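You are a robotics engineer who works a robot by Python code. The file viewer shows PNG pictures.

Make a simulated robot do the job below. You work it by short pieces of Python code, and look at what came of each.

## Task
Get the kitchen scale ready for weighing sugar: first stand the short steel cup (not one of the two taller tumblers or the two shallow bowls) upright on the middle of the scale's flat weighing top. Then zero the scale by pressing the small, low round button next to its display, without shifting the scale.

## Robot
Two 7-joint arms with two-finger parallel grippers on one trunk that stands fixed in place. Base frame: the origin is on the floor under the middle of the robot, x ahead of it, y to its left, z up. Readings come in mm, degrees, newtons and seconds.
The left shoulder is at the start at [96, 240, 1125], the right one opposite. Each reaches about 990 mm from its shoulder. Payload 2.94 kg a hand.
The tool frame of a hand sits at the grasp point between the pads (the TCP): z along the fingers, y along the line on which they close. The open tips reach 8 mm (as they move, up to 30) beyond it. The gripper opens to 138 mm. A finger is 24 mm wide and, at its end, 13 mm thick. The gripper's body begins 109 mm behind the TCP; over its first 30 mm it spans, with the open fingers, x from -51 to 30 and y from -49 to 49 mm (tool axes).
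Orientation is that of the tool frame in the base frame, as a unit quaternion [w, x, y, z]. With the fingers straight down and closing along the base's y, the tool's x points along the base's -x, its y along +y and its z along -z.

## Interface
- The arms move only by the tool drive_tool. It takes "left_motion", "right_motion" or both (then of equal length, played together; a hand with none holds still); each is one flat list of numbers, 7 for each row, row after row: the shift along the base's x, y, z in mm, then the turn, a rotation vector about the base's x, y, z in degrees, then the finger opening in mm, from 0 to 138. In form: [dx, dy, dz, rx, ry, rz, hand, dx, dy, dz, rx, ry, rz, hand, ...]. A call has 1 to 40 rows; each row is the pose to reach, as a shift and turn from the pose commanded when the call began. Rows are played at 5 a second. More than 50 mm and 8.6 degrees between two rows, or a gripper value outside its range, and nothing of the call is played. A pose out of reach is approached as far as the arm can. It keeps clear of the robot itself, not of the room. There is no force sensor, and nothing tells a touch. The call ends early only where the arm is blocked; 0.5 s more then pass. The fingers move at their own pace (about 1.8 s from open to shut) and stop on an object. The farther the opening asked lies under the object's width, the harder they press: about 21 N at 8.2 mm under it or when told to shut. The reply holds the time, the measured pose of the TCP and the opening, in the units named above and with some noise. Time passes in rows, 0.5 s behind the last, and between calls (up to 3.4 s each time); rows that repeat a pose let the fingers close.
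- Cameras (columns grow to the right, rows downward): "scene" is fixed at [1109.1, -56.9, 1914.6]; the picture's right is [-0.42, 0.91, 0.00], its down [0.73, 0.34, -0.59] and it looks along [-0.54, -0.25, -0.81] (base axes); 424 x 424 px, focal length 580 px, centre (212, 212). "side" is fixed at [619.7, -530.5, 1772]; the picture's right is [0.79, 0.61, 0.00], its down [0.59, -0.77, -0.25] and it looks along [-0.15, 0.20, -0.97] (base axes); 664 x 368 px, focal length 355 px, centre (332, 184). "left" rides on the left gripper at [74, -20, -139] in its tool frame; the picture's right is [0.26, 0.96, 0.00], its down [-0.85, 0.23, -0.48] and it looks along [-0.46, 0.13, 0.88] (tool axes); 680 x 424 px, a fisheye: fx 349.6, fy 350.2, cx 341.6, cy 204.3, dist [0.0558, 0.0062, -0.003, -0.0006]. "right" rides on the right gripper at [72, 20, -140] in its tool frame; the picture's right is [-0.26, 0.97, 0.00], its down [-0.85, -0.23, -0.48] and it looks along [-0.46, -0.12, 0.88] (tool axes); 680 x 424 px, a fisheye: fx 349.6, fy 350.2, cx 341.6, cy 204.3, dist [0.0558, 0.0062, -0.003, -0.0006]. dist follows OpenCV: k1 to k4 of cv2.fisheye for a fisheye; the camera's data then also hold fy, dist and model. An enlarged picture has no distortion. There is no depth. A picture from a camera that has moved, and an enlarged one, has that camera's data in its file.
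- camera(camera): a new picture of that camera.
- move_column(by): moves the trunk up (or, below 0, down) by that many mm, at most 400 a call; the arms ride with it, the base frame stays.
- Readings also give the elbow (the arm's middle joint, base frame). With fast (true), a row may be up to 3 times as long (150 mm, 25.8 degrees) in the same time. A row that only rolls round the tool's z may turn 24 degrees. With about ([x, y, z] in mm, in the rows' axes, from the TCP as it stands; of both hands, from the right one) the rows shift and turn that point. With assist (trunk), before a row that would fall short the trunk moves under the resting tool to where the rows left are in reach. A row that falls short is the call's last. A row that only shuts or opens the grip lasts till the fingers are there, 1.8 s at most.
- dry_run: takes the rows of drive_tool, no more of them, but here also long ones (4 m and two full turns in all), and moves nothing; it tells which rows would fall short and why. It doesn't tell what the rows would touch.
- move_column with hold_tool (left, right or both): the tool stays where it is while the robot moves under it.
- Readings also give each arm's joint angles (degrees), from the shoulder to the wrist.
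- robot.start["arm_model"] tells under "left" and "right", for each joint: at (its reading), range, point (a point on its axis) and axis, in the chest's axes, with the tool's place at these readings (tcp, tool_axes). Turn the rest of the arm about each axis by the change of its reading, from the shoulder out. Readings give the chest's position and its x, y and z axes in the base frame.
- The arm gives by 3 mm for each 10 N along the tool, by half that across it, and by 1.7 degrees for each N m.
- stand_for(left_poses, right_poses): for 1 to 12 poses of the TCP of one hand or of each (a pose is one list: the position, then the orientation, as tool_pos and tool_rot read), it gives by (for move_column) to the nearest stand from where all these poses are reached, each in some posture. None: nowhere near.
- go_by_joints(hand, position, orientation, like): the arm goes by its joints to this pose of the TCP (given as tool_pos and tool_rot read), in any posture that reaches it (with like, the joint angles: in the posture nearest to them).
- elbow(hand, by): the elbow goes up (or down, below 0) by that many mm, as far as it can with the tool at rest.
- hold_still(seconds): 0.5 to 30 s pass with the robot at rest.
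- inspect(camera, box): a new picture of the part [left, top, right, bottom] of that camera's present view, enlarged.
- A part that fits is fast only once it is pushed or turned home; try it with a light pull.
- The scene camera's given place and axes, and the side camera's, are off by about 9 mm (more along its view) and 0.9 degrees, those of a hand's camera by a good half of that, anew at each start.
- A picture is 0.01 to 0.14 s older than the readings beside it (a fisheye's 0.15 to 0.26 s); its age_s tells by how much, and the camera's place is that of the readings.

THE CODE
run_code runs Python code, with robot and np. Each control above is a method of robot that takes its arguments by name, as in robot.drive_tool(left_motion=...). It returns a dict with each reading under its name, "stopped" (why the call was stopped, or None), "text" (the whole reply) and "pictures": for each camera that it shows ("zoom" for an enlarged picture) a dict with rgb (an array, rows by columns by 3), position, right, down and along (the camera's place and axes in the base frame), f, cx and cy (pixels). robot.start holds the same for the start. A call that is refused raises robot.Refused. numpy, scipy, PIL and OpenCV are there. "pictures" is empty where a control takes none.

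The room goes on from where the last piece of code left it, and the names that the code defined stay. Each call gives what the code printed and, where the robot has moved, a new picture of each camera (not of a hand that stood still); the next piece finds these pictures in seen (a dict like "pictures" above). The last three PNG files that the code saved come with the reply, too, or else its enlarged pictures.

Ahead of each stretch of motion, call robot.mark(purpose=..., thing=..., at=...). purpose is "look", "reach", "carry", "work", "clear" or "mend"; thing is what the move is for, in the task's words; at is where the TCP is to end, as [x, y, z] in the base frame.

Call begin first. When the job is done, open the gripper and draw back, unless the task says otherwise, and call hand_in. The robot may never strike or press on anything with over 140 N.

Request:
begin()

```text
The code runs in /workdir/runs/start0.
clock: 0.0
left_tool_pos: [430.3, -41.5, 1107.5]
left_tool_rot: [-0.001, 0.0, 1.0, 0.0]
left_width: 137.8
left_joint angles: [107.8, 32.5, -51.3, 92.5, -74.7, 113.0, -91.3]
left_elbow: [456.7, 275.1, 1222.6]
right_tool_pos: [403.1, -578.0, 1080.3]
right_tool_rot: [0.0, 0.0, 1.0, 0.0]
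right_width: 137.9
right_joint angles: [38.0, 133.1, -26.6, 109.1, 129.8, -85.9, 7.8]
right_elbow: [47.3, -533.8, 1344.4]
trunk travel left (down, up): [-275.0, 459.0]
chest position: [50.8, -0.2, 1104.3]
chest axes: [[0.9898, 0.0001, -0.1427], [0.0, 1.0, 0.0004], [0.1427, -0.0004, 0.9898]]
at 0 s; pictures: scene, right, left, side
```

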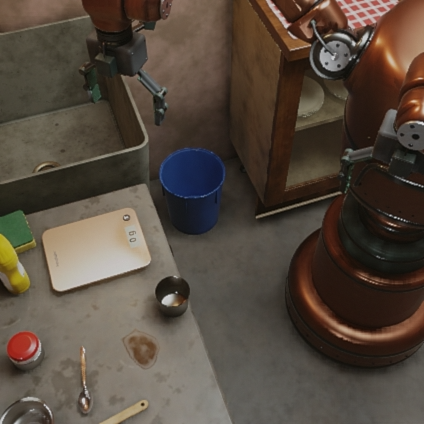

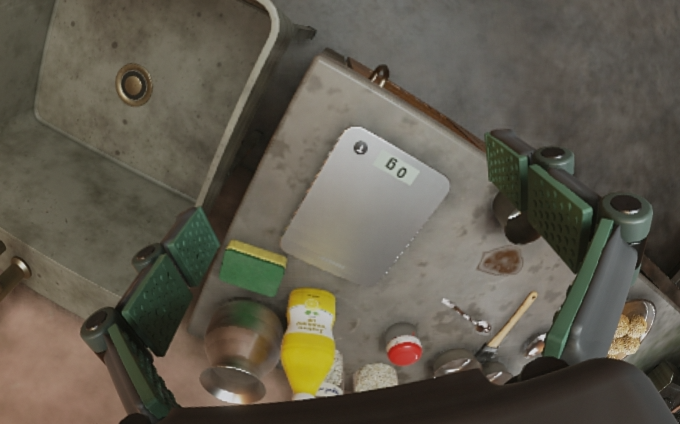

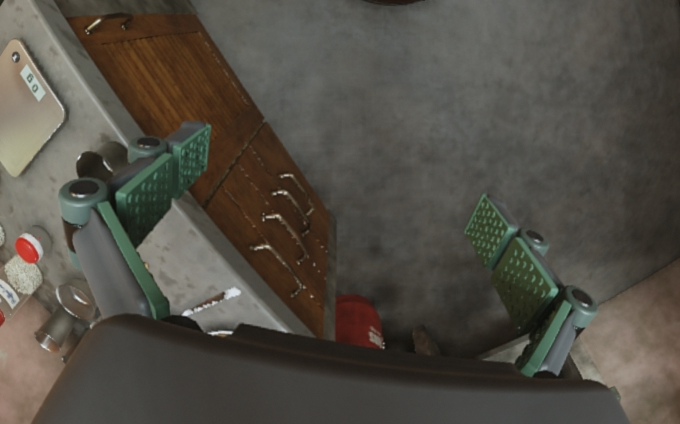

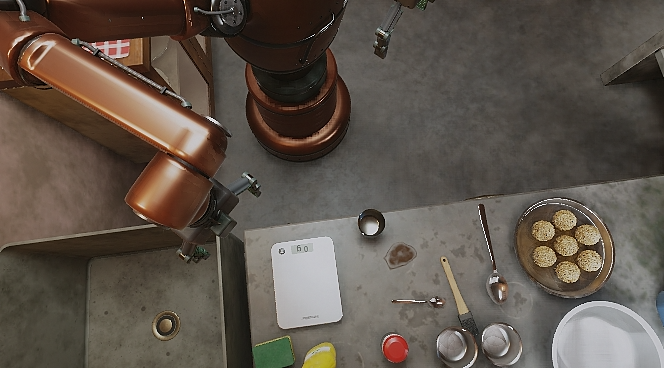

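```python
import numpy as np, cv2
from PIL import Image
S=robot.start
print(S.keys())
for k,v in S['pictures'].items():
    print(k,{a:(b if a!='rgb' else b.shape) for a,b in v.items()})
print(S['arm_model'])
def save(p,n): Image.fromarray(p['rgb']).save(n)
z1=robot.inspect(camera='scene',box=[20,180,220,380])['pictures']['zoom']
z2=robot.inspect(camera='side',box=[250,190,420,360])['pictures']['zoom']
z3=robot.inspect(camera='right',box=[180,100,660,424])['pictures']['zoom']
for z in (z1,z2,z3): print({a:(b if a!='rgb' else b.shape) for a,b in z.items()})
```

```text
dict_keys(['stopped', 'text', 'clock', 'left_tool_pos', 'left_tool_rot', 'left_width', 'left_joint angles', 'left_elbow', 'right_tool_pos', 'right_tool_rot', 'right_width', 'right_joint angles', 'right_elbow', 'trunk travel left (down, up)', 'chest position', 'chest axes', 'pictures', 'arm_model'])
scene {'position': array([1109.1,  -56.9, 1914.6]), 'right': array([-0.4218,  0.9067,  0.    ]), 'down': array([ 0.7301,  0.3396, -0.593 ]), 'along': array([-0.5377, -0.2501, -0.8052]), 'f': 580.2, 'cx': 212.0, 'cy': 212.0, 'age_s': 0.062, 'rgb': (424, 424, 3)}
right {'position': array([ 331.9, -556.4, 1220.5]), 'right': array([2.615e-01, 9.652e-01, 7.000e-04]), 'down': array([ 0.8485, -0.2303,  0.4764]), 'along': array([ 0.46  , -0.124 , -0.8792]), 'f': 349.6, 'cx': 341.6, 'cy': 204.3, 'fy': 350.2, 'dist': array([ 0.0558,  0.0062, -0.003 , -0.0006]), 'model': 'fisheye', 'age_s': 0.204, 'rgb': (424, 680, 3)}
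left {'position': array([ 356. ,  -62.3, 1245.6]), 'right': array([-0.2627,  0.9649,  0.0028]), 'down': array([0.8498, 0.23  , 0.4742]), 'along': array([ 0.457 ,  0.127 , -0.8803]), 'f': 349.6, 'cx': 341.6, 'cy': 204.3, 'fy': 350.2, 'dist': array([ 0.0558,  0.0062, -0.003 , -0.0006]), 'model': 'fisheye', 'age_s': 0.192, 'rgb': (424, 680, 3)}
side {'position': array([ 619.7, -530.5, 1772. ]), 'right': array([0.7943, 0.6076, 0.    ]), 'down': array([ 0.5888, -0.7698, -0.2465]), 'along': array([-0.1498,  0.1958, -0.9691]), 'f': 354.8, 'cx': 332.0, 'cy': 184.0, 'age_s': 0.062, 'rgb': (368, 664, 3)}
{'left': {'at': [107.77, 32.51, -51.34, 92.48, -74.75, 113.0, -91.35], 'range': [[-66.0, 170.0], [-23.0, 147.0], [-147.0, 147.0], [2.0, 144.0], [-164.0, 164.0], [-115.0, 115.0], [-172.0, 172.0]], 'point': [[19.6, 175.4, 0.0], [40.4, 240.9, 27.2], [143.6, 259.5, 67.6], [384.4, 273.9, 174.7], [409.7, 176.2, 229.8], [336.9, -41.6, 312.2], [344.7, -41.6, 257.7]], 'axis': [[0.0, -0.9555, -0.2951], [-0.3056, -0.281, 0.9098], [-0.9183, -0.1655, -0.3596], [0.3958, -0.3711, -0.84], [0.0342, 0.9201, -0.3903], [0.9895, 0.0237, 0.1426], [-0.1426, 0.0004, 0.9898]], 'slides': [False, False, False, False, False, False, False], 'tcp': [373.5, -41.7, 57.8], 'tool_axes': [[-0.9898, -0.0002, -0.1426], [-0.0002, 1.0, -0.0005], [0.1426, -0.0004, -0.9898]]}, 'right': {'at': [37.95, 133.09, -26.64, 109.12, 129.8, -85.86, 7.81], 'range': [[-66.0, 170.0], [-23.0, 147.0], [-147.0, 147.0], [2.0, 144.0], [-164.0, 164.0], [-115.0, 115.0], [-172.0, 172.0]], 'point': [[19.6, -174.5, 0.1], [33.0, -247.0, 4.6], [2.8, -332.1, 71.4], [-37.5, -534.3, 236.3], [73.7, -543.2, 264.6], [314.8, -576.1, 282.3], [322.6, -576.1, 227.8]], 'axis': [[-0.0002, -0.9552, 0.2959], [-0.7883, -0.1819, -0.5877], [-0.2689, -0.7573, 0.5951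], [-0.1412, 0.6422, 0.7534], [0.9883, 0.136, 0.0693], [0.1349, -0.9907, 0.0202], [0.1426, -0.0008, -0.9898]], 'slides': [False, False, False, False, False, False, False], 'tcp': [351.4, -576.3, 27.9], 'tool_axes': [[-0.9898, -0.0006, -0.1426], [-0.0005, 1.0, -0.0008], [0.1426, -0.0008, -0.9898]]}}
{'position': array([1109.1,  -56.9, 1914.6]), 'right': array([-0.4218,  0.9067,  0.    ]), 'down': array([ 0.7301,  0.3396, -0.593 ]), 'along': array([-0.5377, -0.2501, -0.8052]), 'f': 1230.1, 'cx': 407.0, 'cy': 67.8, 'age_s': 0.062, 'rgb': (424, 424, 3)}
{'position': array([ 619.7, -530.5, 1772. ]), 'right': array([0.7943, 0.6076, 0.    ]), 'down': array([ 0.5888, -0.7698, -0.2465]), 'along': array([-0.1498,  0.1958, -0.9691]), 'f': 768.0, 'cx': 325.5, 'cy': -13.0, 'age_s': 0.062, 'rgb': (368, 664, 3)}
{'position': array([ 331.9, -556.4, 1220.5]), 'right': array([2.615e-01, 9.652e-01, 7.000e-04]), 'down': array([ 0.8485, -0.2303,  0.4764]), 'along': array([ 0.46  , -0.124 , -0.8792]), 'f': 346.8, 'cx': 193.1, 'cy': 242.0, 'age_s': 0.204, 'rgb': (680, 680, 3)}
at 0 s; pictures: 002_zoom.png, 003_zoom.png, 004_zoom.png
```

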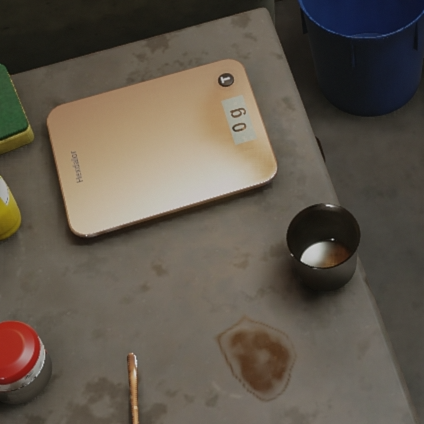

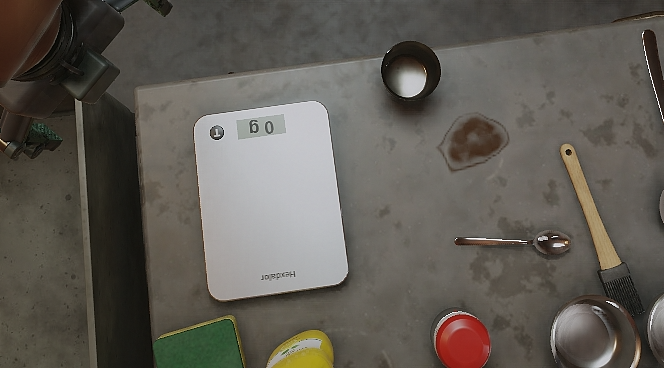

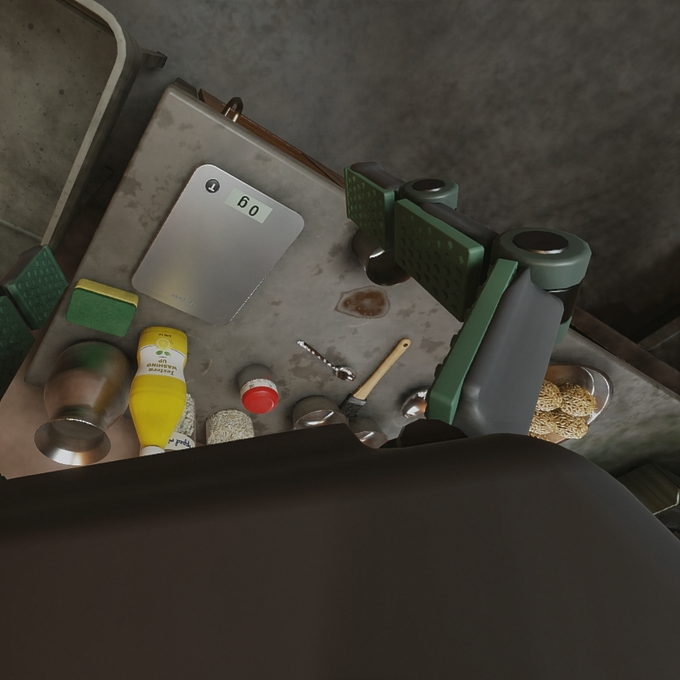

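```python
z4=robot.inspect(camera='left',box=[0,120,240,380])['pictures']['zoom']
z5=robot.inspect(camera='side',box=[400,268,560,368])['pictures']['zoom']
z6=robot.inspect(camera='right',box=[280,300,580,424])['pictures']['zoom']
```

```text
at 0 s; pictures: 005_zoom.png, 006_zoom.png, 007_zoom.png
```

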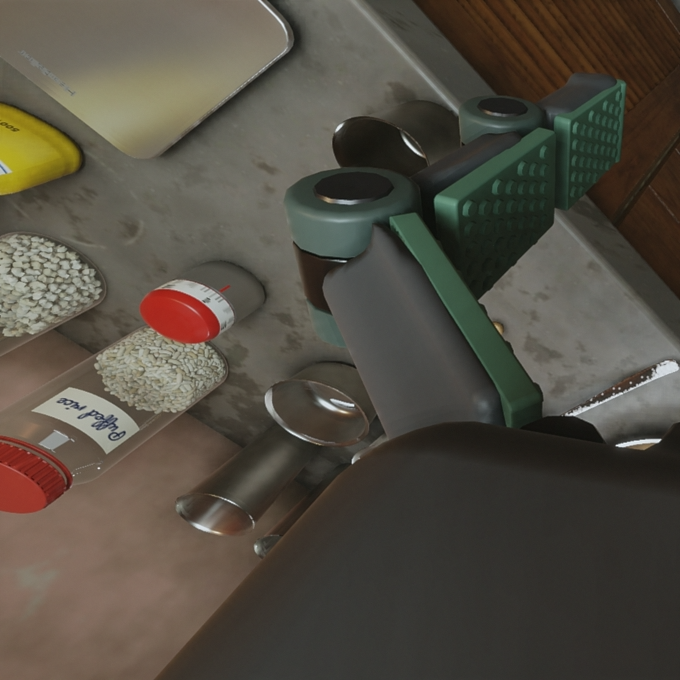

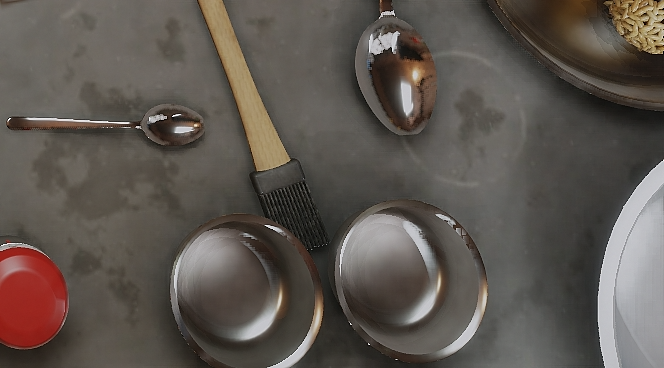

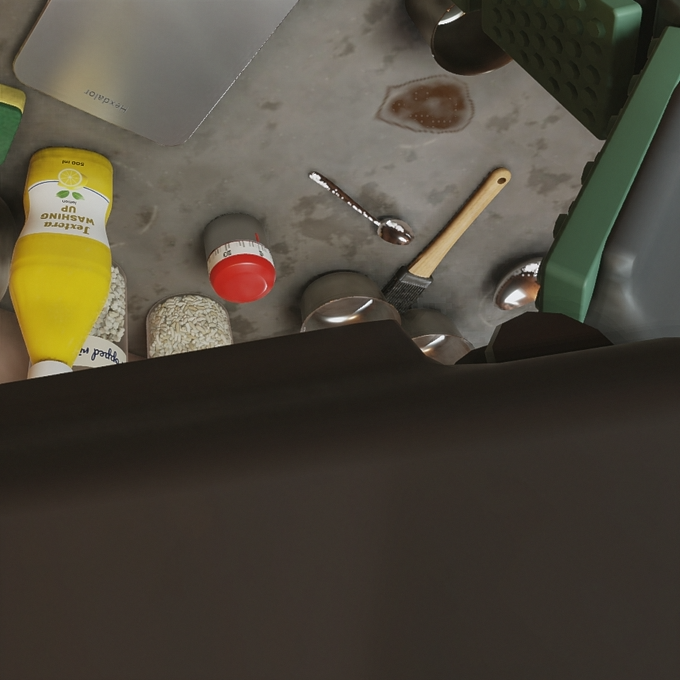

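```python
def ray(p,u,v):
    x=(u-p['cx'])/p['f']; y=(v-p['cy'])/p.get('fy',p['f'])
    if p.get('model')=='fisheye':
        q=cv2.fisheye.undistortPoints(np.array([[[x,y]]],float),np.eye(3),np.array(p['dist'],float))[0,0]
        x,y=q
    d=p['along']+x*p['right']+y*p['down']
    return np.array(p['position'],float),d/np.linalg.norm(d)
def proj(p,P):
    P=np.atleast_2d(P)-p['position']
    x=P@p['right']/(P@p['along']); y=P@p['down']/(P@p['along'])
    if p.get('model')=='fisheye':
        q=cv2.fisheye.distortPoints(np.stack([x,y],1)[None].astype(float),np.eye(3),np.array(p['dist'],float))[0]
        x,y=q[:,0],q[:,1]
    return np.stack([p['cx']+p['f']*x,p['cy']+p.get('fy',p['f'])*y],1)
def tri(obs):
    A=np.zeros((3,3));b=np.zeros(3);rs=[]
    for p,u,v in obs:
        o,d=ray(p,u,v);M=np.eye(3)-np.outer(d,d);A+=M;b+=M@o;rs.append((o,M))
    X=np.linalg.solve(A,b)
    return X.round(1),[round(float(np.linalg.norm(M@(X-o))),1) for o,M in rs]
def onz(p,u,v,z):
    o,d=ray(p,u,v);return o+d*(z-o[2])/d[2]
a1=robot.inspect(camera='scene',box=[35,190,165,320])['pictures']['zoom']
a2=robot.inspect(camera='side',box=[230,228,430,338])['pictures']['zoom']
a3=robot.inspect(camera='right',box=[270,110,460,300])['pictures']['zoom']
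```

```text
at 0 s; pictures: 008_zoom.png, 009_zoom.png, 010_zoom.png
```

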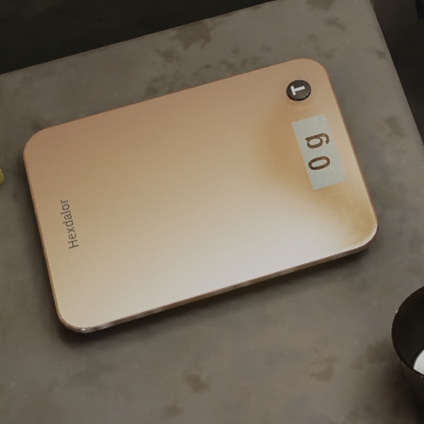

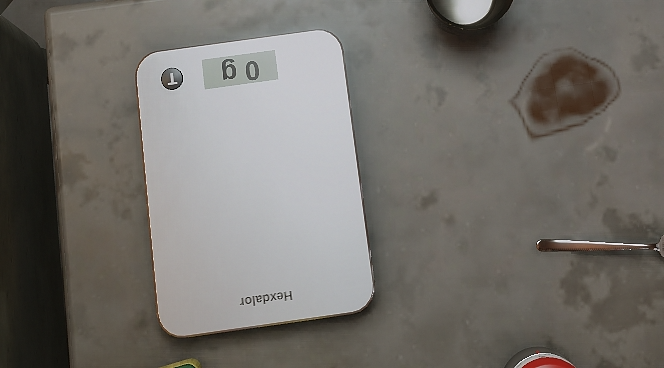

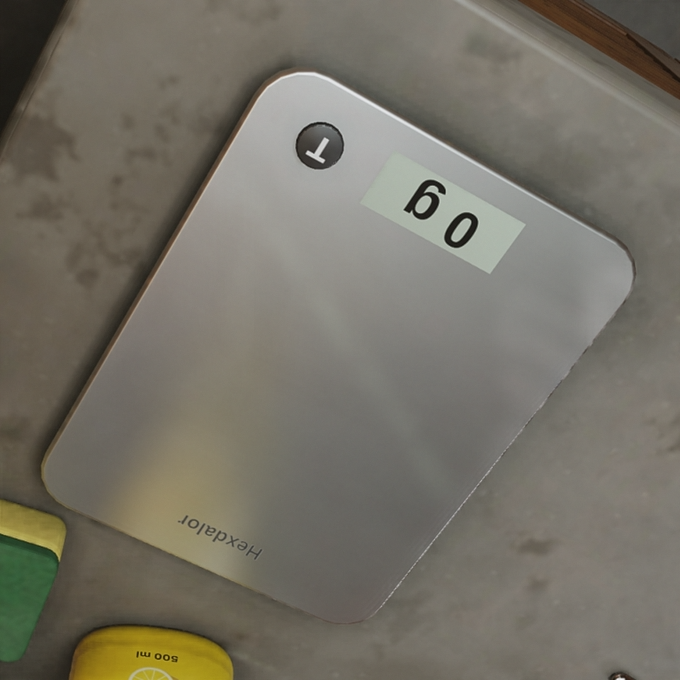

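```python
b1=robot.inspect(camera='scene',box=[137,260,207,330])['pictures']['zoom']
b2=robot.inspect(camera='side',box=[316,192,426,253])['pictures']['zoom']
b3=robot.inspect(camera='left',box=[0,25,170,205])['pictures']['zoom']
```

```text
at 0 s; pictures: 011_zoom.png, 012_zoom.png, 013_zoom.png
```

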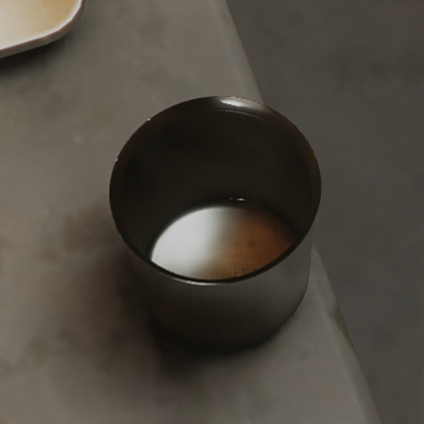

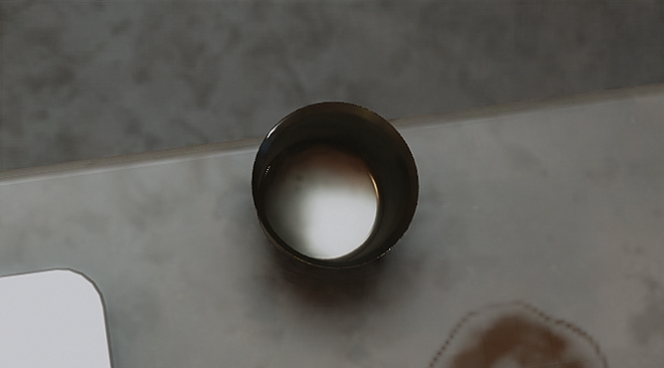

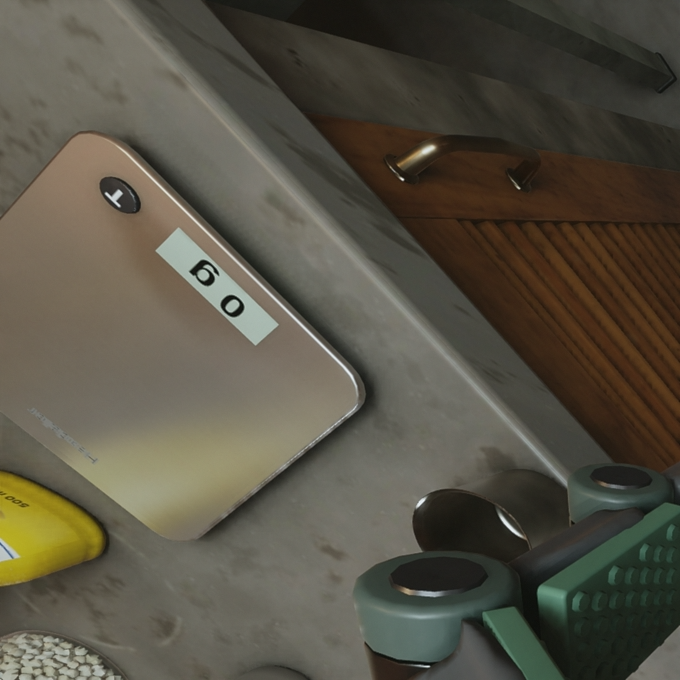

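```python
pts={'btn':[(a1,298.5,90),(a2,172,78.5),(a3,319.5,145.5),(b3,119.5,194.5)],
'd1':[(a1,324,113),(a2,202,59),(a3,394,152),(b3,179,227)],
'd2':[(a1,346,180),(a2,275,50),(a3,525,225),(b3,279,324)],
'd3':[(a1,312,190),(a2,278,79),(a3,491,274),(b3,256,346)],
'd4':[(a1,291,122),(a2,205,89),(a3,360,203),(b3,155,251)]}
for k,o in pts.items():
    print(k,tri(o),tri(o[2:]),tri(o[:2]))
print('cup rim',tri([(b1,215.5,190),(b2,335.5,184.5)]))
```

```text
btn (array([ 473.7, -568.6,  801.5]), [10.6, 4.3, 6.2, 10.2]) (array([ 477.8, -570.7,  789.1]), [6.1, 6.1]) (array([ 481.1, -564.9,  829.5]), [1.5, 1.5])
d1 (array([ 483.1, -542.2,  801.2]), [10.4, 4.7, 6.7, 10.4]) (array([ 487.4, -544. ,  788.8]), [6.4, 6.4]) (array([ 490.3, -538.9,  829. ]), [1.7, 1.7])
d2 (array([ 525.3, -500.4,  800.3]), [10.1, 5.0, 6.3, 10.4]) (array([ 529.4, -500.9,  789.7]), [6.8, 6.8]) (array([ 531.8, -498.3,  827.1]), [1.8, 1.8])
d3 (array([ 542.3, -517.1,  800.6]), [10.5, 4.5, 6.0, 10.6]) (array([ 546.7, -517.3,  790.2]), [6.7, 6.7]) (array([ 548.1, -515.1,  826.7]), [2.4, 2.4])
d4 (array([ 500. , -559.2,  801.2]), [10.7, 4.7, 6.0, 10.4]) (array([ 504.4, -561. ,  789.1]), [6.2, 6.2]) (array([ 507. , -555.7,  829.5]), [1.8, 1.8])
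cup rim (array([ 623.9, -368.8,  867.5]), [2.3, 2.3])
at 0 s; pictures: none, as the robot has not moved
```

```python
from scipy.spatial.transform import Rotation as Rot
from scipy.optimize import least_squares
def qR(q): return Rot.from_quat([q[1],q[2],q[3],q[0]])
def corr(p,e):
    # e: 3 shift (camera axes, mm), 3 rot (camera axes, deg)
    B=np.stack([p['right'],p['down'],p['along']],1)
    U,_,Vt=np.linalg.svd(B);B=U@Vt
    B2=B@Rot.from_rotvec(np.radians(e[3:])).as_matrix()
    q=dict(p);q['position']=p['position']+B@e[:3];q['right'],q['down'],q['along']=B2.T
    return q
for p in (a1,b1,z1):p['cam']='scene'
for p in (a2,b2,z2,z5):p['cam']='side'
for p in (a3,z3,z6):p['cam']='right'
for p in (b3,z4):p['cam']='left'
cams=['scene','side','right','left']
sig={'scene':[5,5,8,.55,.55,.55],'side':[5,5,8,.55,.55,.55],'right':[3,3,4,.33,.33,.33],'left':[3,3,4,.33,.33,.33]}
def BA(pts,verbose=True):
    names=list(pts)
    X0=np.array([tri([o[:3] for o in pts[k]])[0] for k in names])
    def res(x):
        E={c:x[6*i:6*i+6] for i,c in enumerate(cams)}
        X=x[24:].reshape(-1,3);r=[]
        for k,P in zip(names,X):
            for o in pts[k]:
                p,u,v=o[:3];s=o[3] if len(o)>3 else 1.5
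                r+=list((proj(corr(p,E[p['cam']]),P)[0]-[u,v])/s)
        for c in cams:r+=list(E[c]/sig[c])
        return np.array(r)
    s=least_squares(res,np.r_[np.zeros(24),X0.ravel()])
    C=np.linalg.inv(s.jac.T@s.jac);sd=np.sqrt(np.diag(C))
    E={c:s.x[6*i:6*i+6] for i,c in enumerate(cams)}
    X=dict(zip(names,s.x[24:].reshape(-1,3)))
    if verbose:
        print('cost',s.cost,len(s.fun))
        for c in cams:print(c,E[c].round(2))
        for i,k in enumerate(names):print(k,X[k].round(1),sd[24+3*i:27+3*i].round(1),[ (proj(corr(o[0],E[o[0]['cam']]),X[k])[0]-o[1:3]).round(1).tolist() for o in pts[k]])
    return E,X
pts['rim']=[(b1,215.5,190,2),(b2,335.5,184.5,2)]
pts['hole']=[(z2,568,152),(z6,503,180)]
pts['H']=[(a1,73,245),(a2,289,295),(a3,257,553),(b3,92,458,3)]
pts['spoon']=[(z1,132,353),(a2,536,246,2),(z6,309,173,2)]
E,X=BA(pts)
zt=X['d1'][2]
for n,(u,v) in {'c1':(290,52),'c2':(657,255),'c3':(358,637),'c4':(28,487)}.items(): print(n,onz(corr(a3,E['right']),u,v,zt).round(1))
print('bottle',onz(corr(a3,E['right']),150,640,zt-15))
cur=np.array(S['right_tool_pos'])
rows=[]
for P in ([620,-370,980],[620,-370,830],[620,-370,900],[560,-590,900],[560,-590,850],[475,-568,900],[475,-568,820]):
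    rows+=list(np.array(P)-cur)+[0,0,-45,138]
print(robot.dry_run(right_motion=[float(x) for x in rows])['text'])
```

```text
cost 5.935656253933851 86
scene [ 0.97  1.72  0.49 -0.47  0.06 -0.48]
side [-0.32  1.96  2.64 -0.27 -0.14 -0.04]
right [-0.46 -2.8   0.49  0.3  -0.12  0.07]
left [-0.61  2.73 -2.51 -0.26 -0.26 -0.3 ]
btn [ 476.8 -571.1  794.8] [3.  3.4 5.4] [[-0.5, -0.1], [0.0, -0.3], [0.2, 0.4], [0.3, -0.6]]
d1 [ 486.5 -544.6  794.3] [3.  3.3 5.3] [[-0.7, 0.1], [-0.2, 0.5], [0.5, -0.5], [-0.2, 0.2]]
d2 [ 528.9 -502.3  793.9] [3.1 3.2 5.2] [[-0.1, -0.1], [-0.4, -0.2], [-0.1, -0.4], [-0.1, 0.9]]
d3 [ 546.1 -518.8  794.2] [3.2 3.3 5.2] [[1.0, -0.2], [0.7, 0.0], [-0.6, 0.1], [-0.1, 0.2]]
d4 [ 503.4 -561.6  794.4] [3.1 3.4 5.3] [[-0.2, 0.2], [-0.2, 0.0], [0.3, 0.4], [0.1, -0.7]]
rim [ 623.8 -368.8  839.8] [3.4 3.1 5.3] [[0.3, -0.1], [0.1, 0.4]]
hole [ 840.3 -321.8  782.7] [5.1 3.9 6.8] [[0.1, -0.2], [-0.1, 0.1]]
H [ 655.2 -644.   794. ] [3.6 3.8 5.3] [[0.6, 0.1], [0.3, -0.1], [-0.5, -0.2], [-0.7, 2.5]]
spoon [ 789.5 -496.8  776.3] [4.  3.6 5.6] [[-0.4, 0.2], [-0.7, -0.1], [0.9, -0.1]]
c1 [ 440.  -573.   794.3]
c2 [ 555.  -454.6  794.3]
c3 [ 715.3 -611.1  794.3]
c4 [ 594.1 -730.4  794.3]
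bottle [ 704.19701075 -710.9693621   779.34315488]
every row is in reach
at 0 s; pictures: scene, side
```

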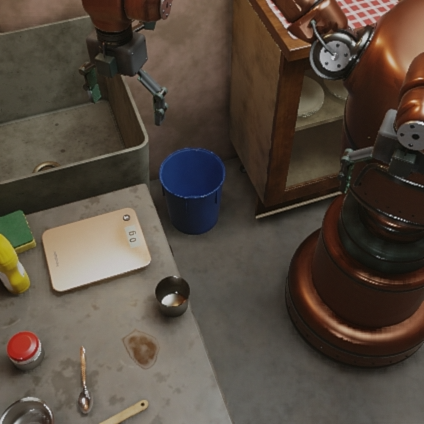

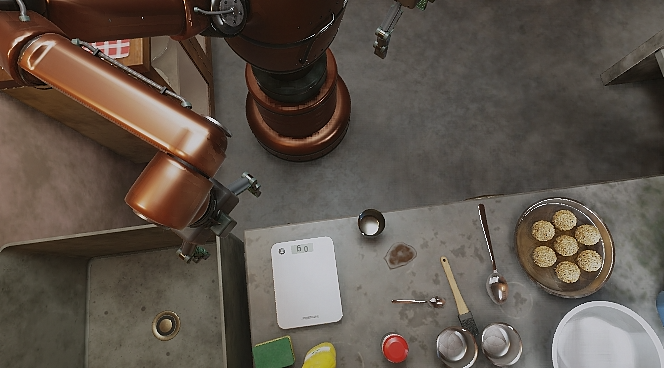

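```python
from scipy.interpolate import CubicSpline, PchipInterpolator
R0=qR([0,0,1,0])
cmd={'p':np.array(S['right_tool_pos'],float),'R':qR(S['right_tool_rot']),'w':138.}
def yawR(a): return Rot.from_euler('z',a,degrees=True)*R0
def plan(wps,n,R=None,w=None):
    P=np.vstack([cmd['p']]+[np.array(x,float) for x in wps])
    d=np.r_[0,np.cumsum(np.linalg.norm(np.diff(P,axis=0),axis=1)+1e-6)];d/=d[-1]
    f=PchipInterpolator(d,P) if len(P)>2 else (lambda s:P[0]+s*(P[1]-P[0]))
    R=cmd['R'] if R is None else R; w=cmd['w'] if w is None else w
    rv=np.degrees((R*cmd['R'].inv()).as_rotvec())
    rows=[]
    for i in range(1,n+1):
        t=i/n;s=0.5-0.5*np.cos(np.pi*t)
        rows.append(list(f(s)-cmd['p'])+list(rv*s)+[cmd['w']+(w-cmd['w'])*s])
    return np.array(rows)
def play(rows):
    r=robot.drive_tool(right_motion=[float(x) for x in np.array(rows).ravel()])
    l=np.array(rows[-1])
    cmd['p']=cmd['p']+l[:3];cmd['R']=Rot.from_rotvec(np.radians(l[3:6]))*cmd['R'];cmd['w']=float(l[6])
    print('stopped',r['stopped'],'cmd',cmd['p'].round(1),'meas',r['right_tool_pos'],r['right_tool_rot'],r['right_width'],r['right_joint angles'],r['right_elbow'])
    return r
robot.mark(purpose='reach',thing='short steel cup',at=[624,-369,920])
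rows=plan([[590,-402,985],[624,-369,920]],14,yawR(-45),112)
print(np.linalg.norm(np.diff(np.vstack([np.zeros(7),rows])[:,:3],axis=0),axis=1).round())
r=play(rows)
```

```text
[ 5. 16. 24. 31. 36. 38. 39. 38. 34. 30. 28. 22. 14.  5.]
stopped None cmd [ 624. -369.  920.] meas [625.4, -367.1, 920.8] [-0.002, 0.381, 0.924, 0.001] 113.5 [-52.6, 146.8, 53.9, 92.8, 123.1, -67.6, 77.0] [299.3, -465.0, 1295.5]
at 4 s; pictures: scene, right, side
```

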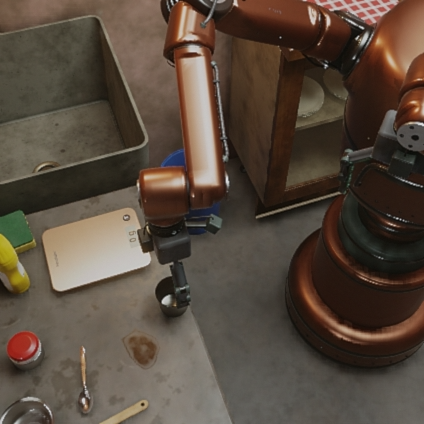

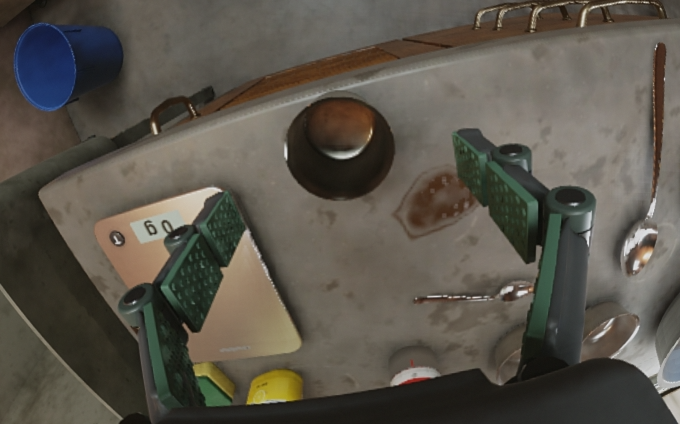

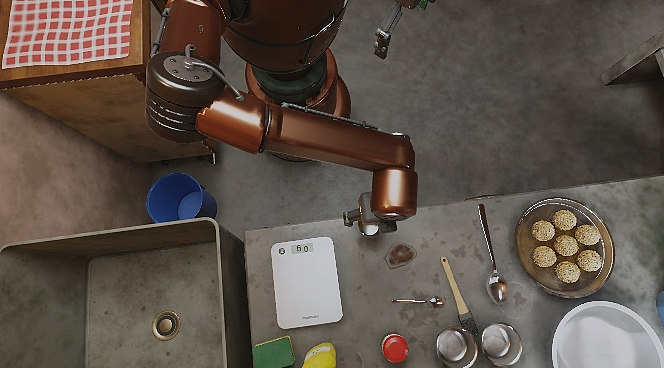

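```python
c1=robot.inspect(camera='right',box=[270,75,410,215])['pictures']['zoom']
c2=robot.inspect(camera='right',box=[85,165,315,395])['pictures']['zoom']
c3=robot.inspect(camera='right',box=[380,110,560,330])['pictures']['zoom']
for p in (c1,c2,c3):p['cam']='right';print(p['position'],p['along'],p['f'])
print(seen['right']['position'],seen['right']['along'])
```

```text
[ 587.  -302.3 1060.1] [ 0.2364 -0.4071 -0.8822] 1615.7
[ 587.  -302.3 1060.1] [ 0.2364 -0.4071 -0.8822] 768.7
[ 587.  -302.3 1060.1] [ 0.2364 -0.4071 -0.8822] 932.6
[ 587.  -302.3 1060.1] [ 0.2364 -0.4071 -0.8822]
at 4 s; pictures: 018_zoom.png, 019_zoom.png, 020_zoom.png
```

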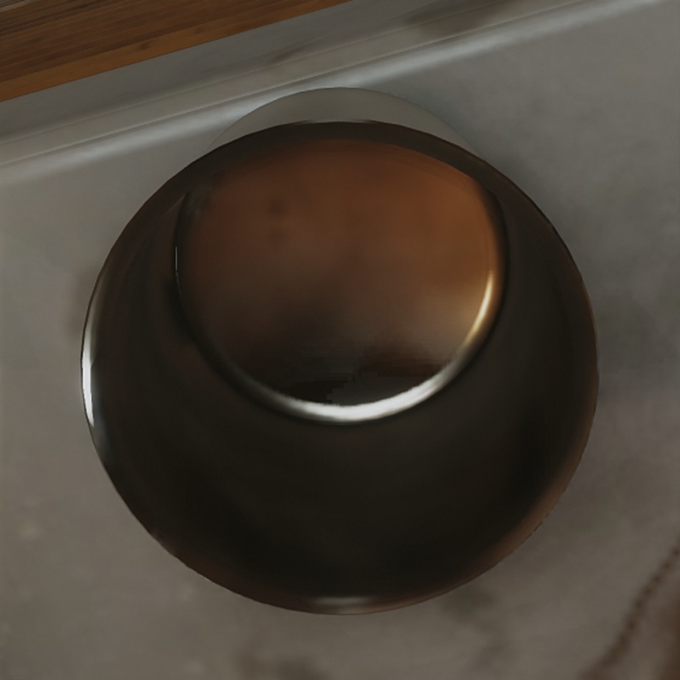

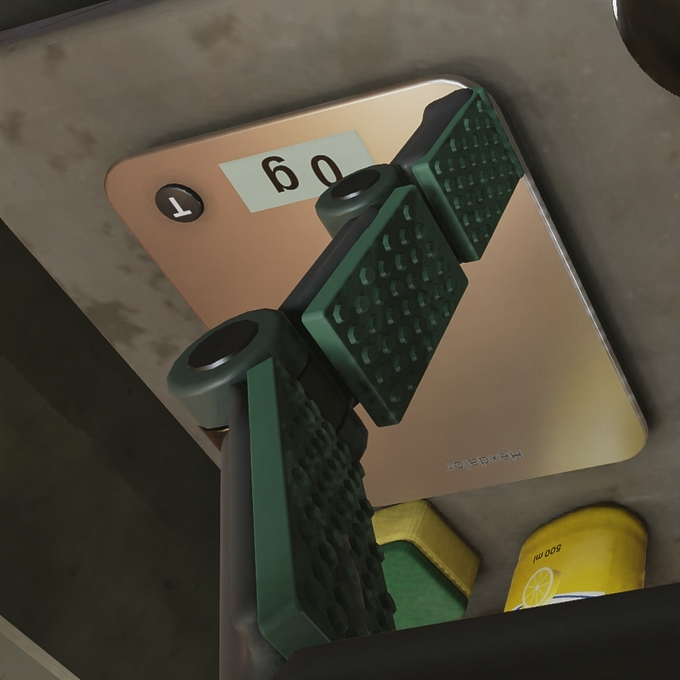

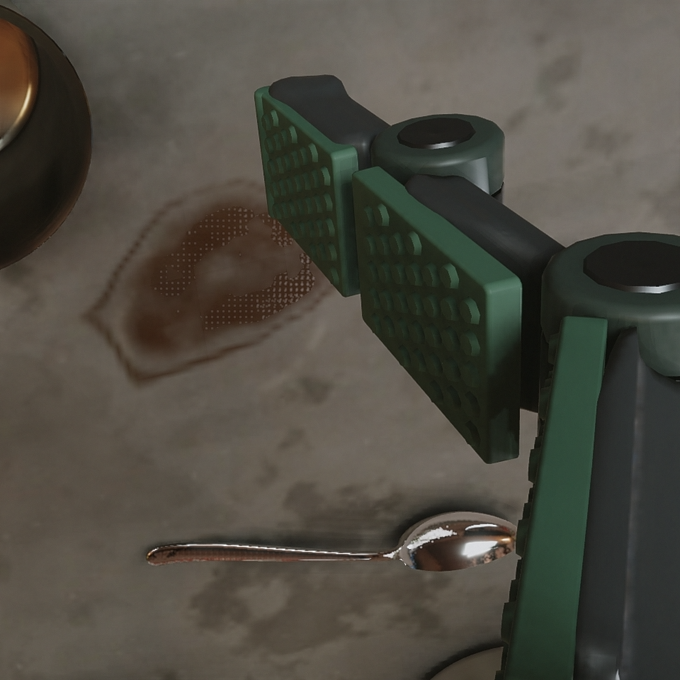

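```python
pts['btn'].append((c2,179,203));pts['d1'].append((c2,218,165));pts['d2'].append((c2,356,130));pts['d4'].append((c2,251,212));pts['H'].append((c2,516,456,2))
pts['spoon'].append((c3,146,556,3))
E,X=BA(pts)
def fitcirc(obs,x0):
    def res(x):
        r=[]
        for p,uv in obs:
            q=corr(p,E[p['cam']])
            for u,v in uv:
                P=onz(q,u,v,x[2]);r.append(np.hypot(*(P[:2]-x[:2]))-x[3])
        return r
    s=least_squares(res,x0);return s.x.round(1),np.round(s.fun,1)
rimobs=[(c1,[(81,375),(340,121),(599,370),(340,614),(160,545),(520,548),(160,189),(520,190)]),
(b1,[(109,195),(215,96),(322,187),(215,285)]),(b2,[(252,184),(335,101),(419,184),(335,268)])]
print(fitcirc(rimobs,[624,-369,840,36]))
zt=X['d1'][2]
edges={'front':[(a3,350,90),(a3,600,230),(c2,140,152),(c2,410,82)],
'left':[(a3,245,108),(a3,55,437)],'back':[(a3,75,513),(a3,300,609),(c2,420,498),(c2,600,466)],'right':[(a3,610,320),(a3,395,590),(c2,540,210),(c2,630,395)]}
ang=np.arctan2(*(X['d2']-X['d1'])[1::-1]);print('ang',np.degrees(ang))
ua=np.array([np.cos(ang),np.sin(ang),0]);va=np.array([np.sin(ang),-np.cos(ang),0])
for k,o in edges.items():
    print(k,[(round(onz(corr(p,E['right']),u,v,zt)@ua,1),round(onz(corr(p,E['right']),u,v,zt)@va,1)) for p,u,v in o])
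for k in X:print(k,X[k]@ua,X[k]@va)
# fingertip corners in the tool frame
Rt=qR(r['right_tool_rot']);pt=np.array(r['right_tool_pos'])
def tool_ray(p,u,v,Rt,pt):
    o,d=ray(corr(p,E['right']),u,v);return Rt.inv().apply(o-pt),Rt.inv().apply(d)
for nm,(p,u,v,xx) in {'R top':(c3,255,90,12),'R bot':(c3,270,215,-12),'L top':(c2,484,87,12),'L bot':(c2,524,175,-12)}.items():
    o,d=tool_ray(p,u,v,Rt,pt);print(nm,(o+d*(xx-o[0])/d[0]).round(1), (o+d*(np.sign(d[1]*200+o[1])*56-o[1])/d[1]).round(1))
```

```text
cost 7.23078549597948 98
scene [ 1.32  2.03  0.37 -0.47  0.06 -0.51]
side [-0.12  1.89  2.9  -0.25 -0.08 -0.09]
right [-0.1  -1.86  1.57  0.29  0.03  0.07]
left [-0.5   3.29 -2.33 -0.31 -0.27 -0.35]
btn [ 478.  -569.9  796.1] [1.9 1.6 3.4] [[-0.6, -0.1], [0.1, -0.2], [0.2, 0.2], [0.3, -0.6], [-0.0, 0.1]]
d1 [ 487.5 -543.5  795.8] [1.9 1.6 3.4] [[-0.8, 0.0], [-0.2, 0.5], [0.6, -0.7], [-0.5, 0.1], [0.3, -0.2]]
d2 [ 529.9 -501.2  795. ] [1.8 1.6 3.4] [[-0.3, 0.1], [-0.3, -0.0], [-0.0, -0.4], [0.2, 1.0], [-0.4, 0.1]]
d3 [ 547.  -517.7  795.5] [1.8 1.6 3.5] [[0.9, -0.2], [0.6, 0.1], [-0.5, 0.1], [-0.1, 0.2]]
d4 [ 504.4 -560.4  795.6] [1.8 1.6 3.4] [[-0.2, 0.3], [-0.2, 0.0], [0.4, 0.1], [0.3, -0.7], [0.0, 0.4]]
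rim [ 624.5 -367.8  840.9] [1.9 1.7 4.1] [[0.3, -0.1], [0.1, 0.4]]
hole [ 840.7 -320.7  784. ] [3.4 2.3 5.8] [[0.1, -0.2], [-0.1, 0.1]]
H [ 655.8 -642.5  795.7] [1.5 1.4 3.8] [[0.8, -0.4], [0.1, -0.3], [-0.9, 0.5], [-1.1, 2.3], [0.7, -1.4]]
spoon [ 790.4 -495.2  777.2] [1.6 1.6 4.1] [[-0.2, 0.8], [-0.3, -0.2], [1.1, -0.1], [-1.5, 0.8]]
(array([ 624. , -367.7,  840.7,   36.4]), array([ 0.2, -0. , -0.1, -0.4, -0.1, -0. ,  0.2, -0. ,  0.5,  0.1, -0.4,
       -0.1, -0.4,  0.2,  0.3, -0. ]))
ang 44.94308432134866
front [(np.float64(-65.7), np.float64(717.6)), (np.float64(47.1), np.float64(716.4)), (np.float64(-65.4), np.float64(715.9)), (np.float64(51.2), np.float64(715.3))]
left [(np.float64(-95.4), np.float64(742.4)), (np.float64(-94.4), np.float64(906.5))]
back [(np.float64(-69.8), np.float64(938.0)), (np.float64(43.8), np.float64(935.7)), (np.float64(-51.2), np.float64(935.9)), (np.float64(47.9), np.float64(936.7))]
right [(np.float64(74.7), np.float64(745.6)), (np.float64(75.6), np.float64(904.6)), (np.float64(76.8), np.float64(782.3)), (np.float64(78.6), np.float64(892.8))]
btn -64.28705385687138 741.0135048634935
d1 -38.84873947767492 729.0909587746396
d2 21.03724124685352 729.0909587746396
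d3 21.5005132852709 752.8057436200551
d4 -38.85333443632901 752.9513050371675
rim 182.18304451013807 701.5137819452892
hole 368.55420562153137 820.8753940092504
H 10.301805291985797 918.0044035809267
spoon 209.63344327865826 908.8020176911311
R top [12.  61.9 34. ] [20.6 56.  10.3]
R bot [-12.   60.9  29.6] [-1.8 56.  10. ]
L top [ 12.  -61.3  31.1] [ 16.1 -56.   20.1]
L bot [-12.  -59.9  27.4] [ -7.8 -56.   19.3]
at 4 s; pictures: none, as the robot has not moved
```

```python
robot.mark(purpose='reach',thing='short steel cup',at=[624,-368,834])
rows=plan([[623.8,-368,834]],7,None,92)
l=rows[-1].copy();l[6]=62
r=play(np.vstack([rows,l,l]))
```

```text
stopped None cmd [ 623.8 -368.   834. ] meas [623.7, -367.6, 834.8] [0.002, 0.38, 0.925, -0.001] 69.8 [-66.3, 147.1, 60.2, 94.5, 113.2, -61.1, 81.8] [318.9, -477.6, 1244.9]
at 7 s; pictures: scene, right, side
```

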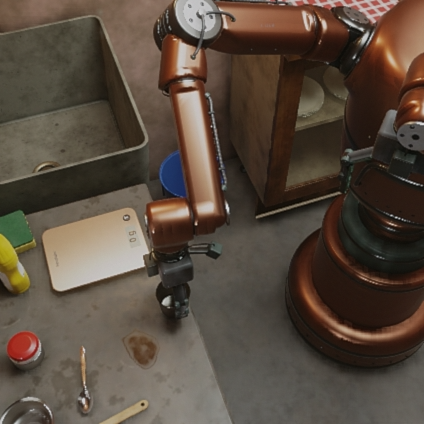

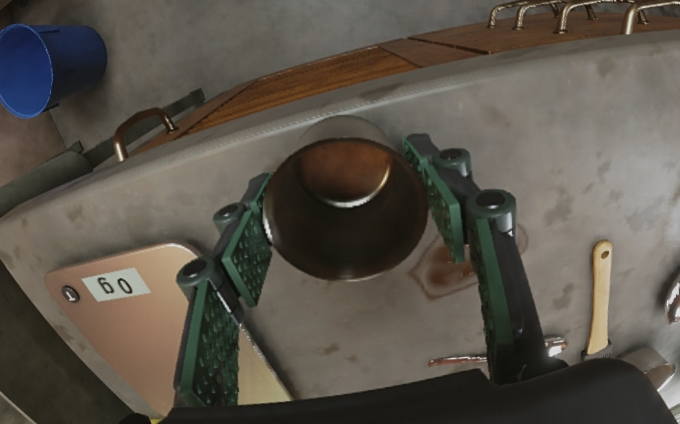

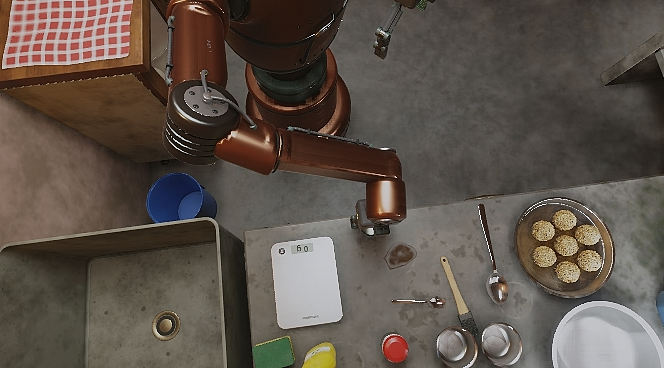

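```python
rg=r
d1=robot.inspect(camera='right',box=[240,95,470,325])['pictures']['zoom']
d2=robot.inspect(camera='right',box=[35,210,205,380])['pictures']['zoom']
d3=robot.inspect(camera='right',box=[390,190,640,400])['pictures']['zoom']
for p in (d1,d2,d3):p['cam']='right'
print(d1['position'])
```

```text
[ 584.8 -301.7  972.7]
at 7 s; pictures: 023_zoom.png, 024_zoom.png, 025_zoom.png
```

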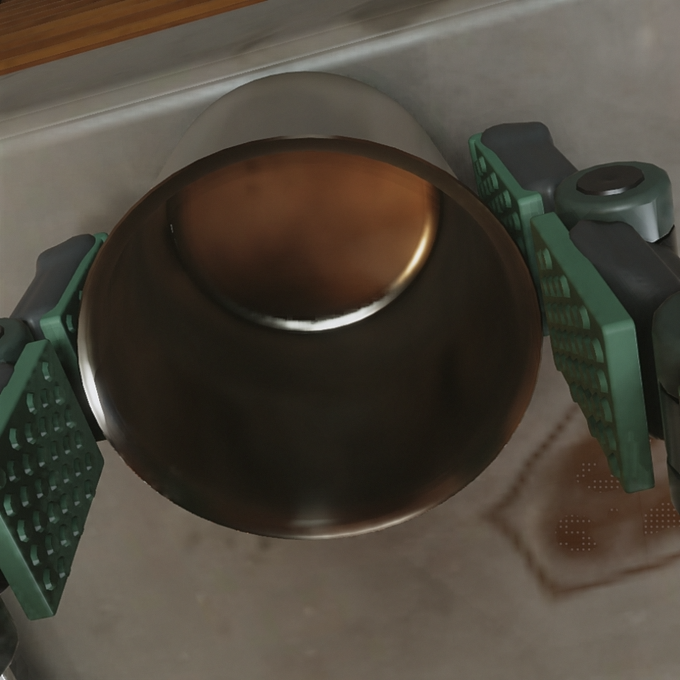

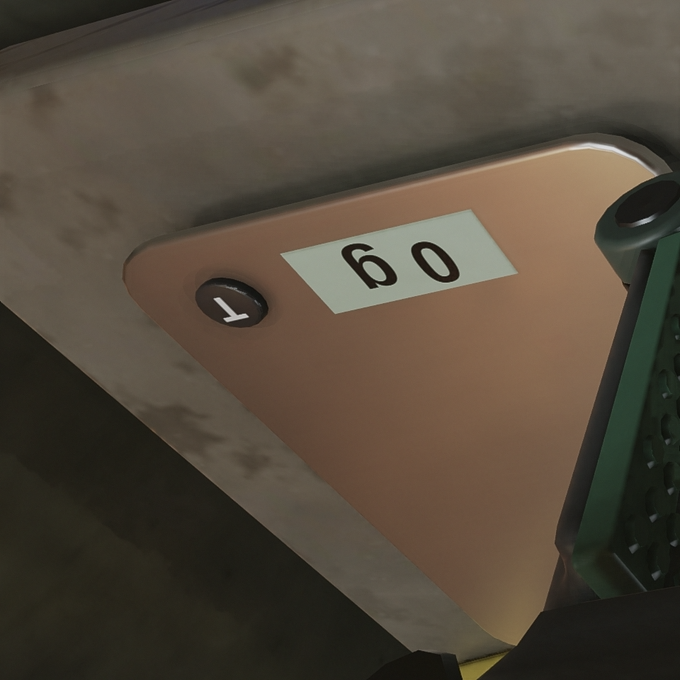

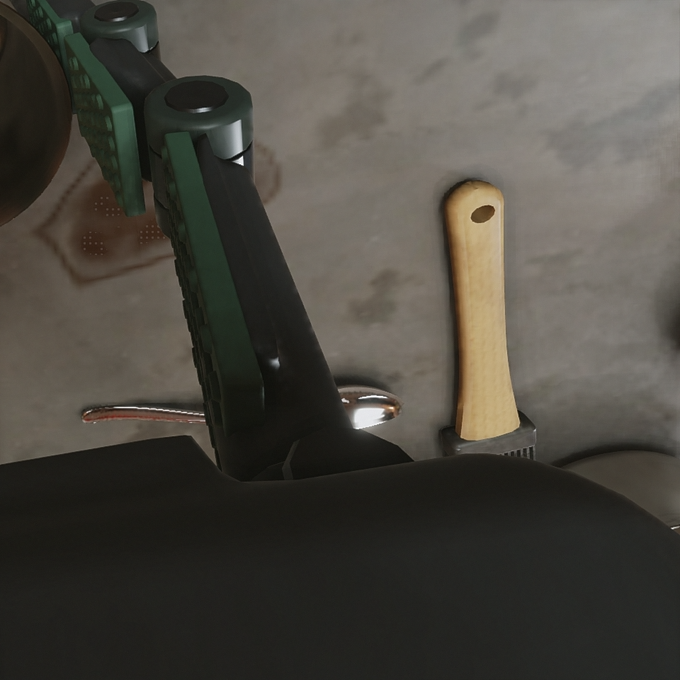

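```python
pts['btn'].append((d2,231,305,2.5));pts['d1'].append((d2,280,253));pts['d2'].append((d2,471,209));pts['d3'].append((d2,519,273));pts['d4'].append((d2,334,314))
pts['hole'].append((d3,483,213));pts['spoon'].append((d3,81,417,3))
pts['st1']=[(a2,511,101,2),(c3,84,317,3),(d1,484,515,4),(d3,34,231,3),(z6,377,115,3)]
pts['st2']=[(a2,531,138,2),(c3,138,383,3),(d1,552,598,4),(d3,78,286,3)]
pts['spot']=[(a3,536,546,4),(a1,197,383,4),(a2,429,199,4)]
pts['spot2']=[(d2,45,98,5),(c2,13,127,5)]
pts['spot3']=[(d2,252,459,5),(a3,88,272,5),(a2,109,188,4)]
del pts['spot2']
E,X=BA(pts)
print(fitcirc(rimobs,[624,-369,840,36]))
q=corr(d1,E['right'])
rim2=[(78,345),(310,137),(543,325),(310,539),(140,487),(480,470),(160,186),(470,192)]
def fitc_r(q,uv,rad,x0):
    s=least_squares(lambda x:[np.hypot(*(onz(q,u,v,x[2])[:2]-x[:2]))-rad for u,v in uv],x0);return s.x.round(1),s.fun.round(1)
print(fitc_r(q,rim2,36.4,[624,-368,840]))
```

```text
cost 90.87081315305691 142
scene [ 0.86  2.61 -0.26 -0.44  0.07 -0.54]
side [-0.31  1.67  3.88 -0.3  -0.1  -0.04]
right [ 0.65 -1.74  1.78  0.38 -0.12 -0.09]
left [-0.23  3.17 -2.67 -0.22 -0.25 -0.39]
btn [ 477.6 -570.5  795.9] [1.2 1.4 3. ] [[-0.6, -0.4], [-0.1, -0.3], [0.1, 1.2], [-0.2, -0.4], [-0.3, -0.1], [0.1, -2.3]]
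d1 [ 487.  -544.1  795.2] [1.2 1.4 3. ] [[-0.7, -0.1], [-0.5, 0.3], [0.4, -0.3], [-0.3, -0.0], [0.1, -1.0], [0.2, 0.5]]
d2 [ 529.5 -501.8  794.3] [1.2 1.4 3. ] [[-0.3, 0.1], [-0.4, -0.2], [-0.3, 0.4], [0.4, 0.9], [-0.7, -0.2], [-0.0, -0.2]]
d3 [ 546.7 -518.3  794.6] [1.2 1.3 3. ] [[0.8, -0.0], [0.6, 0.0], [-0.8, 1.1], [0.2, 0.3], [-0.5, -0.5]]
d4 [ 504.  -561.   795.3] [1.2 1.4 3. ] [[-0.1, 0.0], [-0.4, -0.1], [0.2, 1.0], [-0.0, -0.7], [-0.5, 0.2], [0.2, -0.6]]
rim [ 624.2 -368.4  840. ] [1.6 1.5 3.8] [[-0.0, 0.0], [-0.0, -0.1]]
hole [ 840.3 -321.3  783. ] [2.5 1.4 3.7] [[0.0, -0.6], [0.0, 1.5], [-0.3, -0.3]]
H [ 655.6 -643.   794.8] [1.  1.2 3.2] [[1.0, -0.2], [0.5, -0.4], [-1.2, 1.0], [-0.6, 2.2], [-0.1, -1.8]]
spoon [ 790.3 -495.6  776. ] [1.4 1.4 3.4] [[-0.1, 0.9], [0.2, -0.6], [1.0, 0.7], [-2.6, 1.4], [0.1, -0.9]]
st1 [ 709.5 -417.8  773.2] [1.6 1.5 3.7] [[-1.1, 3.2], [0.4, 3.5], [3.3, 2.9], [1.9, 2.3], [9.0, -26.5]]
st2 [ 738.9 -429.4  776.1] [1.8 1.6 3.7] [[0.5, -0.2], [-2.9, 1.4], [1.6, -0.8], [1.4, -0.7]]
spot [ 700.9 -519.6  774.3] [2.  1.8 4.3] [[0.0, 0.2], [0.5, 0.2], [-0.5, 0.4]]
spot3 [ 493.9 -666.2  790.8] [1.6 2.2 3.4] [[12.7, 23.0], [3.3, -29.9], [3.6, -0.2]]
(array([ 623.8, -368. ,  839.9,   36.4]), array([-0.1,  0.2,  0.2, -0.6, -0.3,  0.1,  0.2,  0.3,  0.5,  0.4, -0.4,
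       -0.4, -0.2, -0.2, -0. ,  0.2]))
(array([ 625. , -367. ,  839.5]), array([-0.5,  0. ,  0.5, -0.4,  1.1, -0.6, -0.3,  0.2]))
at 7 s; pictures: none, as the robot has not moved
```

```python
del pts['spot3'];pts['st1']=pts['st1'][:4]
E,X=BA(pts)
print(fitcirc(rimobs,[624,-369,840,36]),fitc_r(corr(d1,E['right']),rim2,36.4,[624,-368,840]))
zt=np.mean([X[k][2] for k in ('d1','d2','d3','d4')])
ang=np.arctan2(*(X['d2']+X['d3']-X['d1']-X['d4'])[1::-1]);print('ang',np.degrees(ang),zt)
ua=np.array([np.cos(ang),np.sin(ang),0]);va=np.array([np.sin(ang),-np.cos(ang),0])
ev={}
for k,o in edges.items():
    ev[k]=[float(onz(corr(p,E['right']),u,v,zt)@(va if k in('front','back') else ua)) for p,u,v in o]
print(ev)
uc=(np.mean(ev['left'])+np.mean(ev['right'][:2]))/2;vc=(np.mean(ev['front'])+np.mean(ev['back']))/2
C=uc*ua+vc*va;print(C,uc,vc,(X['d1']+X['d2'])@ua/2)
rows=plan([[621,-382,880],[582,-570,885],[578,-593,872]],12)
print(robot.dry_run(right_motion=[float(x) for x in rows.ravel()])['text'])
```

```text
cost 10.261044243920558 134
scene [ 1.11  2.27  0.43 -0.45  0.04 -0.52]
side [-0.03  1.98  4.36 -0.29 -0.13 -0.09]
right [ 0.55 -1.44  2.02  0.33 -0.13 -0.05]
left [-0.37  3.27 -2.66 -0.24 -0.28 -0.39]
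btn [ 477.9 -570.7  796.4] [1.2 1.4 3. ] [[-0.7, -0.3], [0.1, -0.3], [0.2, 0.5], [-0.2, -0.3], [-0.2, 0.1], [0.2, -1.5]]
d1 [ 487.3 -544.3  795.6] [1.2 1.4 3. ] [[-0.7, -0.0], [-0.3, 0.3], [0.6, -1.2], [-0.2, -0.0], [0.2, -0.9], [0.3, 1.1]]
d2 [ 529.7 -502.   794.7] [1.2 1.4 3. ] [[-0.3, 0.2], [-0.2, -0.1], [-0.0, -0.5], [0.4, 0.9], [-0.6, -0.2], [0.1, 0.4]]
d3 [ 547.  -518.5  795. ] [1.2 1.3 3. ] [[0.8, 0.1], [0.8, 0.2], [-0.6, 0.2], [0.2, 0.2], [-0.3, 0.0]]
d4 [ 504.2 -561.2  795.7] [1.2 1.4 3. ] [[-0.2, 0.1], [-0.2, -0.1], [0.4, 0.1], [0.0, -0.7], [-0.3, 0.3], [0.4, 0.0]]
rim [ 624.1 -368.8  840.1] [1.6 1.5 3.8] [[0.2, -0.1], [0.0, 0.2]]
hole [ 840.  -321.9  783.6] [2.5 1.4 3.7] [[-0.1, -0.2], [0.1, 0.7], [-0.1, -0.2]]
H [ 655.7 -643.2  795.5] [1.  1.2 3.2] [[0.9, -0.3], [0.4, -0.2], [-0.9, 0.6], [-0.9, 2.1], [0.2, -1.4]]
spoon [ 790.1 -495.9  776.6] [1.4 1.4 3.4] [[-0.1, 0.8], [0.1, -0.2], [1.2, 0.2], [-2.3, 1.3], [0.4, -0.6]]
st1 [ 707.4 -416.5  775.5] [1.7 1.6 3.8] [[-1.6, 0.3], [-1.1, -0.6], [2.0, -0.0], [1.1, 0.3]]
st2 [ 738.6 -429.6  776.9] [1.8 1.6 3.7] [[0.4, -0.0], [-2.9, 1.0], [1.7, -0.6], [1.4, -0.6]]
spot [ 701.  -520.   775.1] [2.  1.8 4.3] [[0.4, -0.1], [0.3, -0.0], [-0.4, 0.9]]
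(array([ 623.9, -368.4,  840.3,   36.4]), array([-0.1,  0.1,  0.2, -0.5, -0.3,  0.2,  0.1,  0.3,  0.5,  0.3, -0.4,
       -0.3, -0. ,  0. , -0.2,  0.1])) (array([ 625.1, -367.5,  839.5]), array([-0.5,  0. ,  0.5, -0.4,  1.1, -0.6, -0.3,  0.2]))
ang 44.89956031153666 795.2360683635147
{'front': [718.28393922186, 716.8548342647778, 716.7618790696594, 715.8871760251099], 'left': [-95.35551145978735, -94.06495740850941], 'back': [938.9624538170519, 936.2616338468595, 937.1930106147896, 937.4007521295728], 'right': [74.57150523907879, 75.76382191261527, 76.89831400329122, 78.903200304466]}
[ 576.97152416 -592.84091689    0.        ] -9.77128542915068 827.2007098737101 -9.0816312671051
every row is in reach
at 7 s; pictures: scene, side
```

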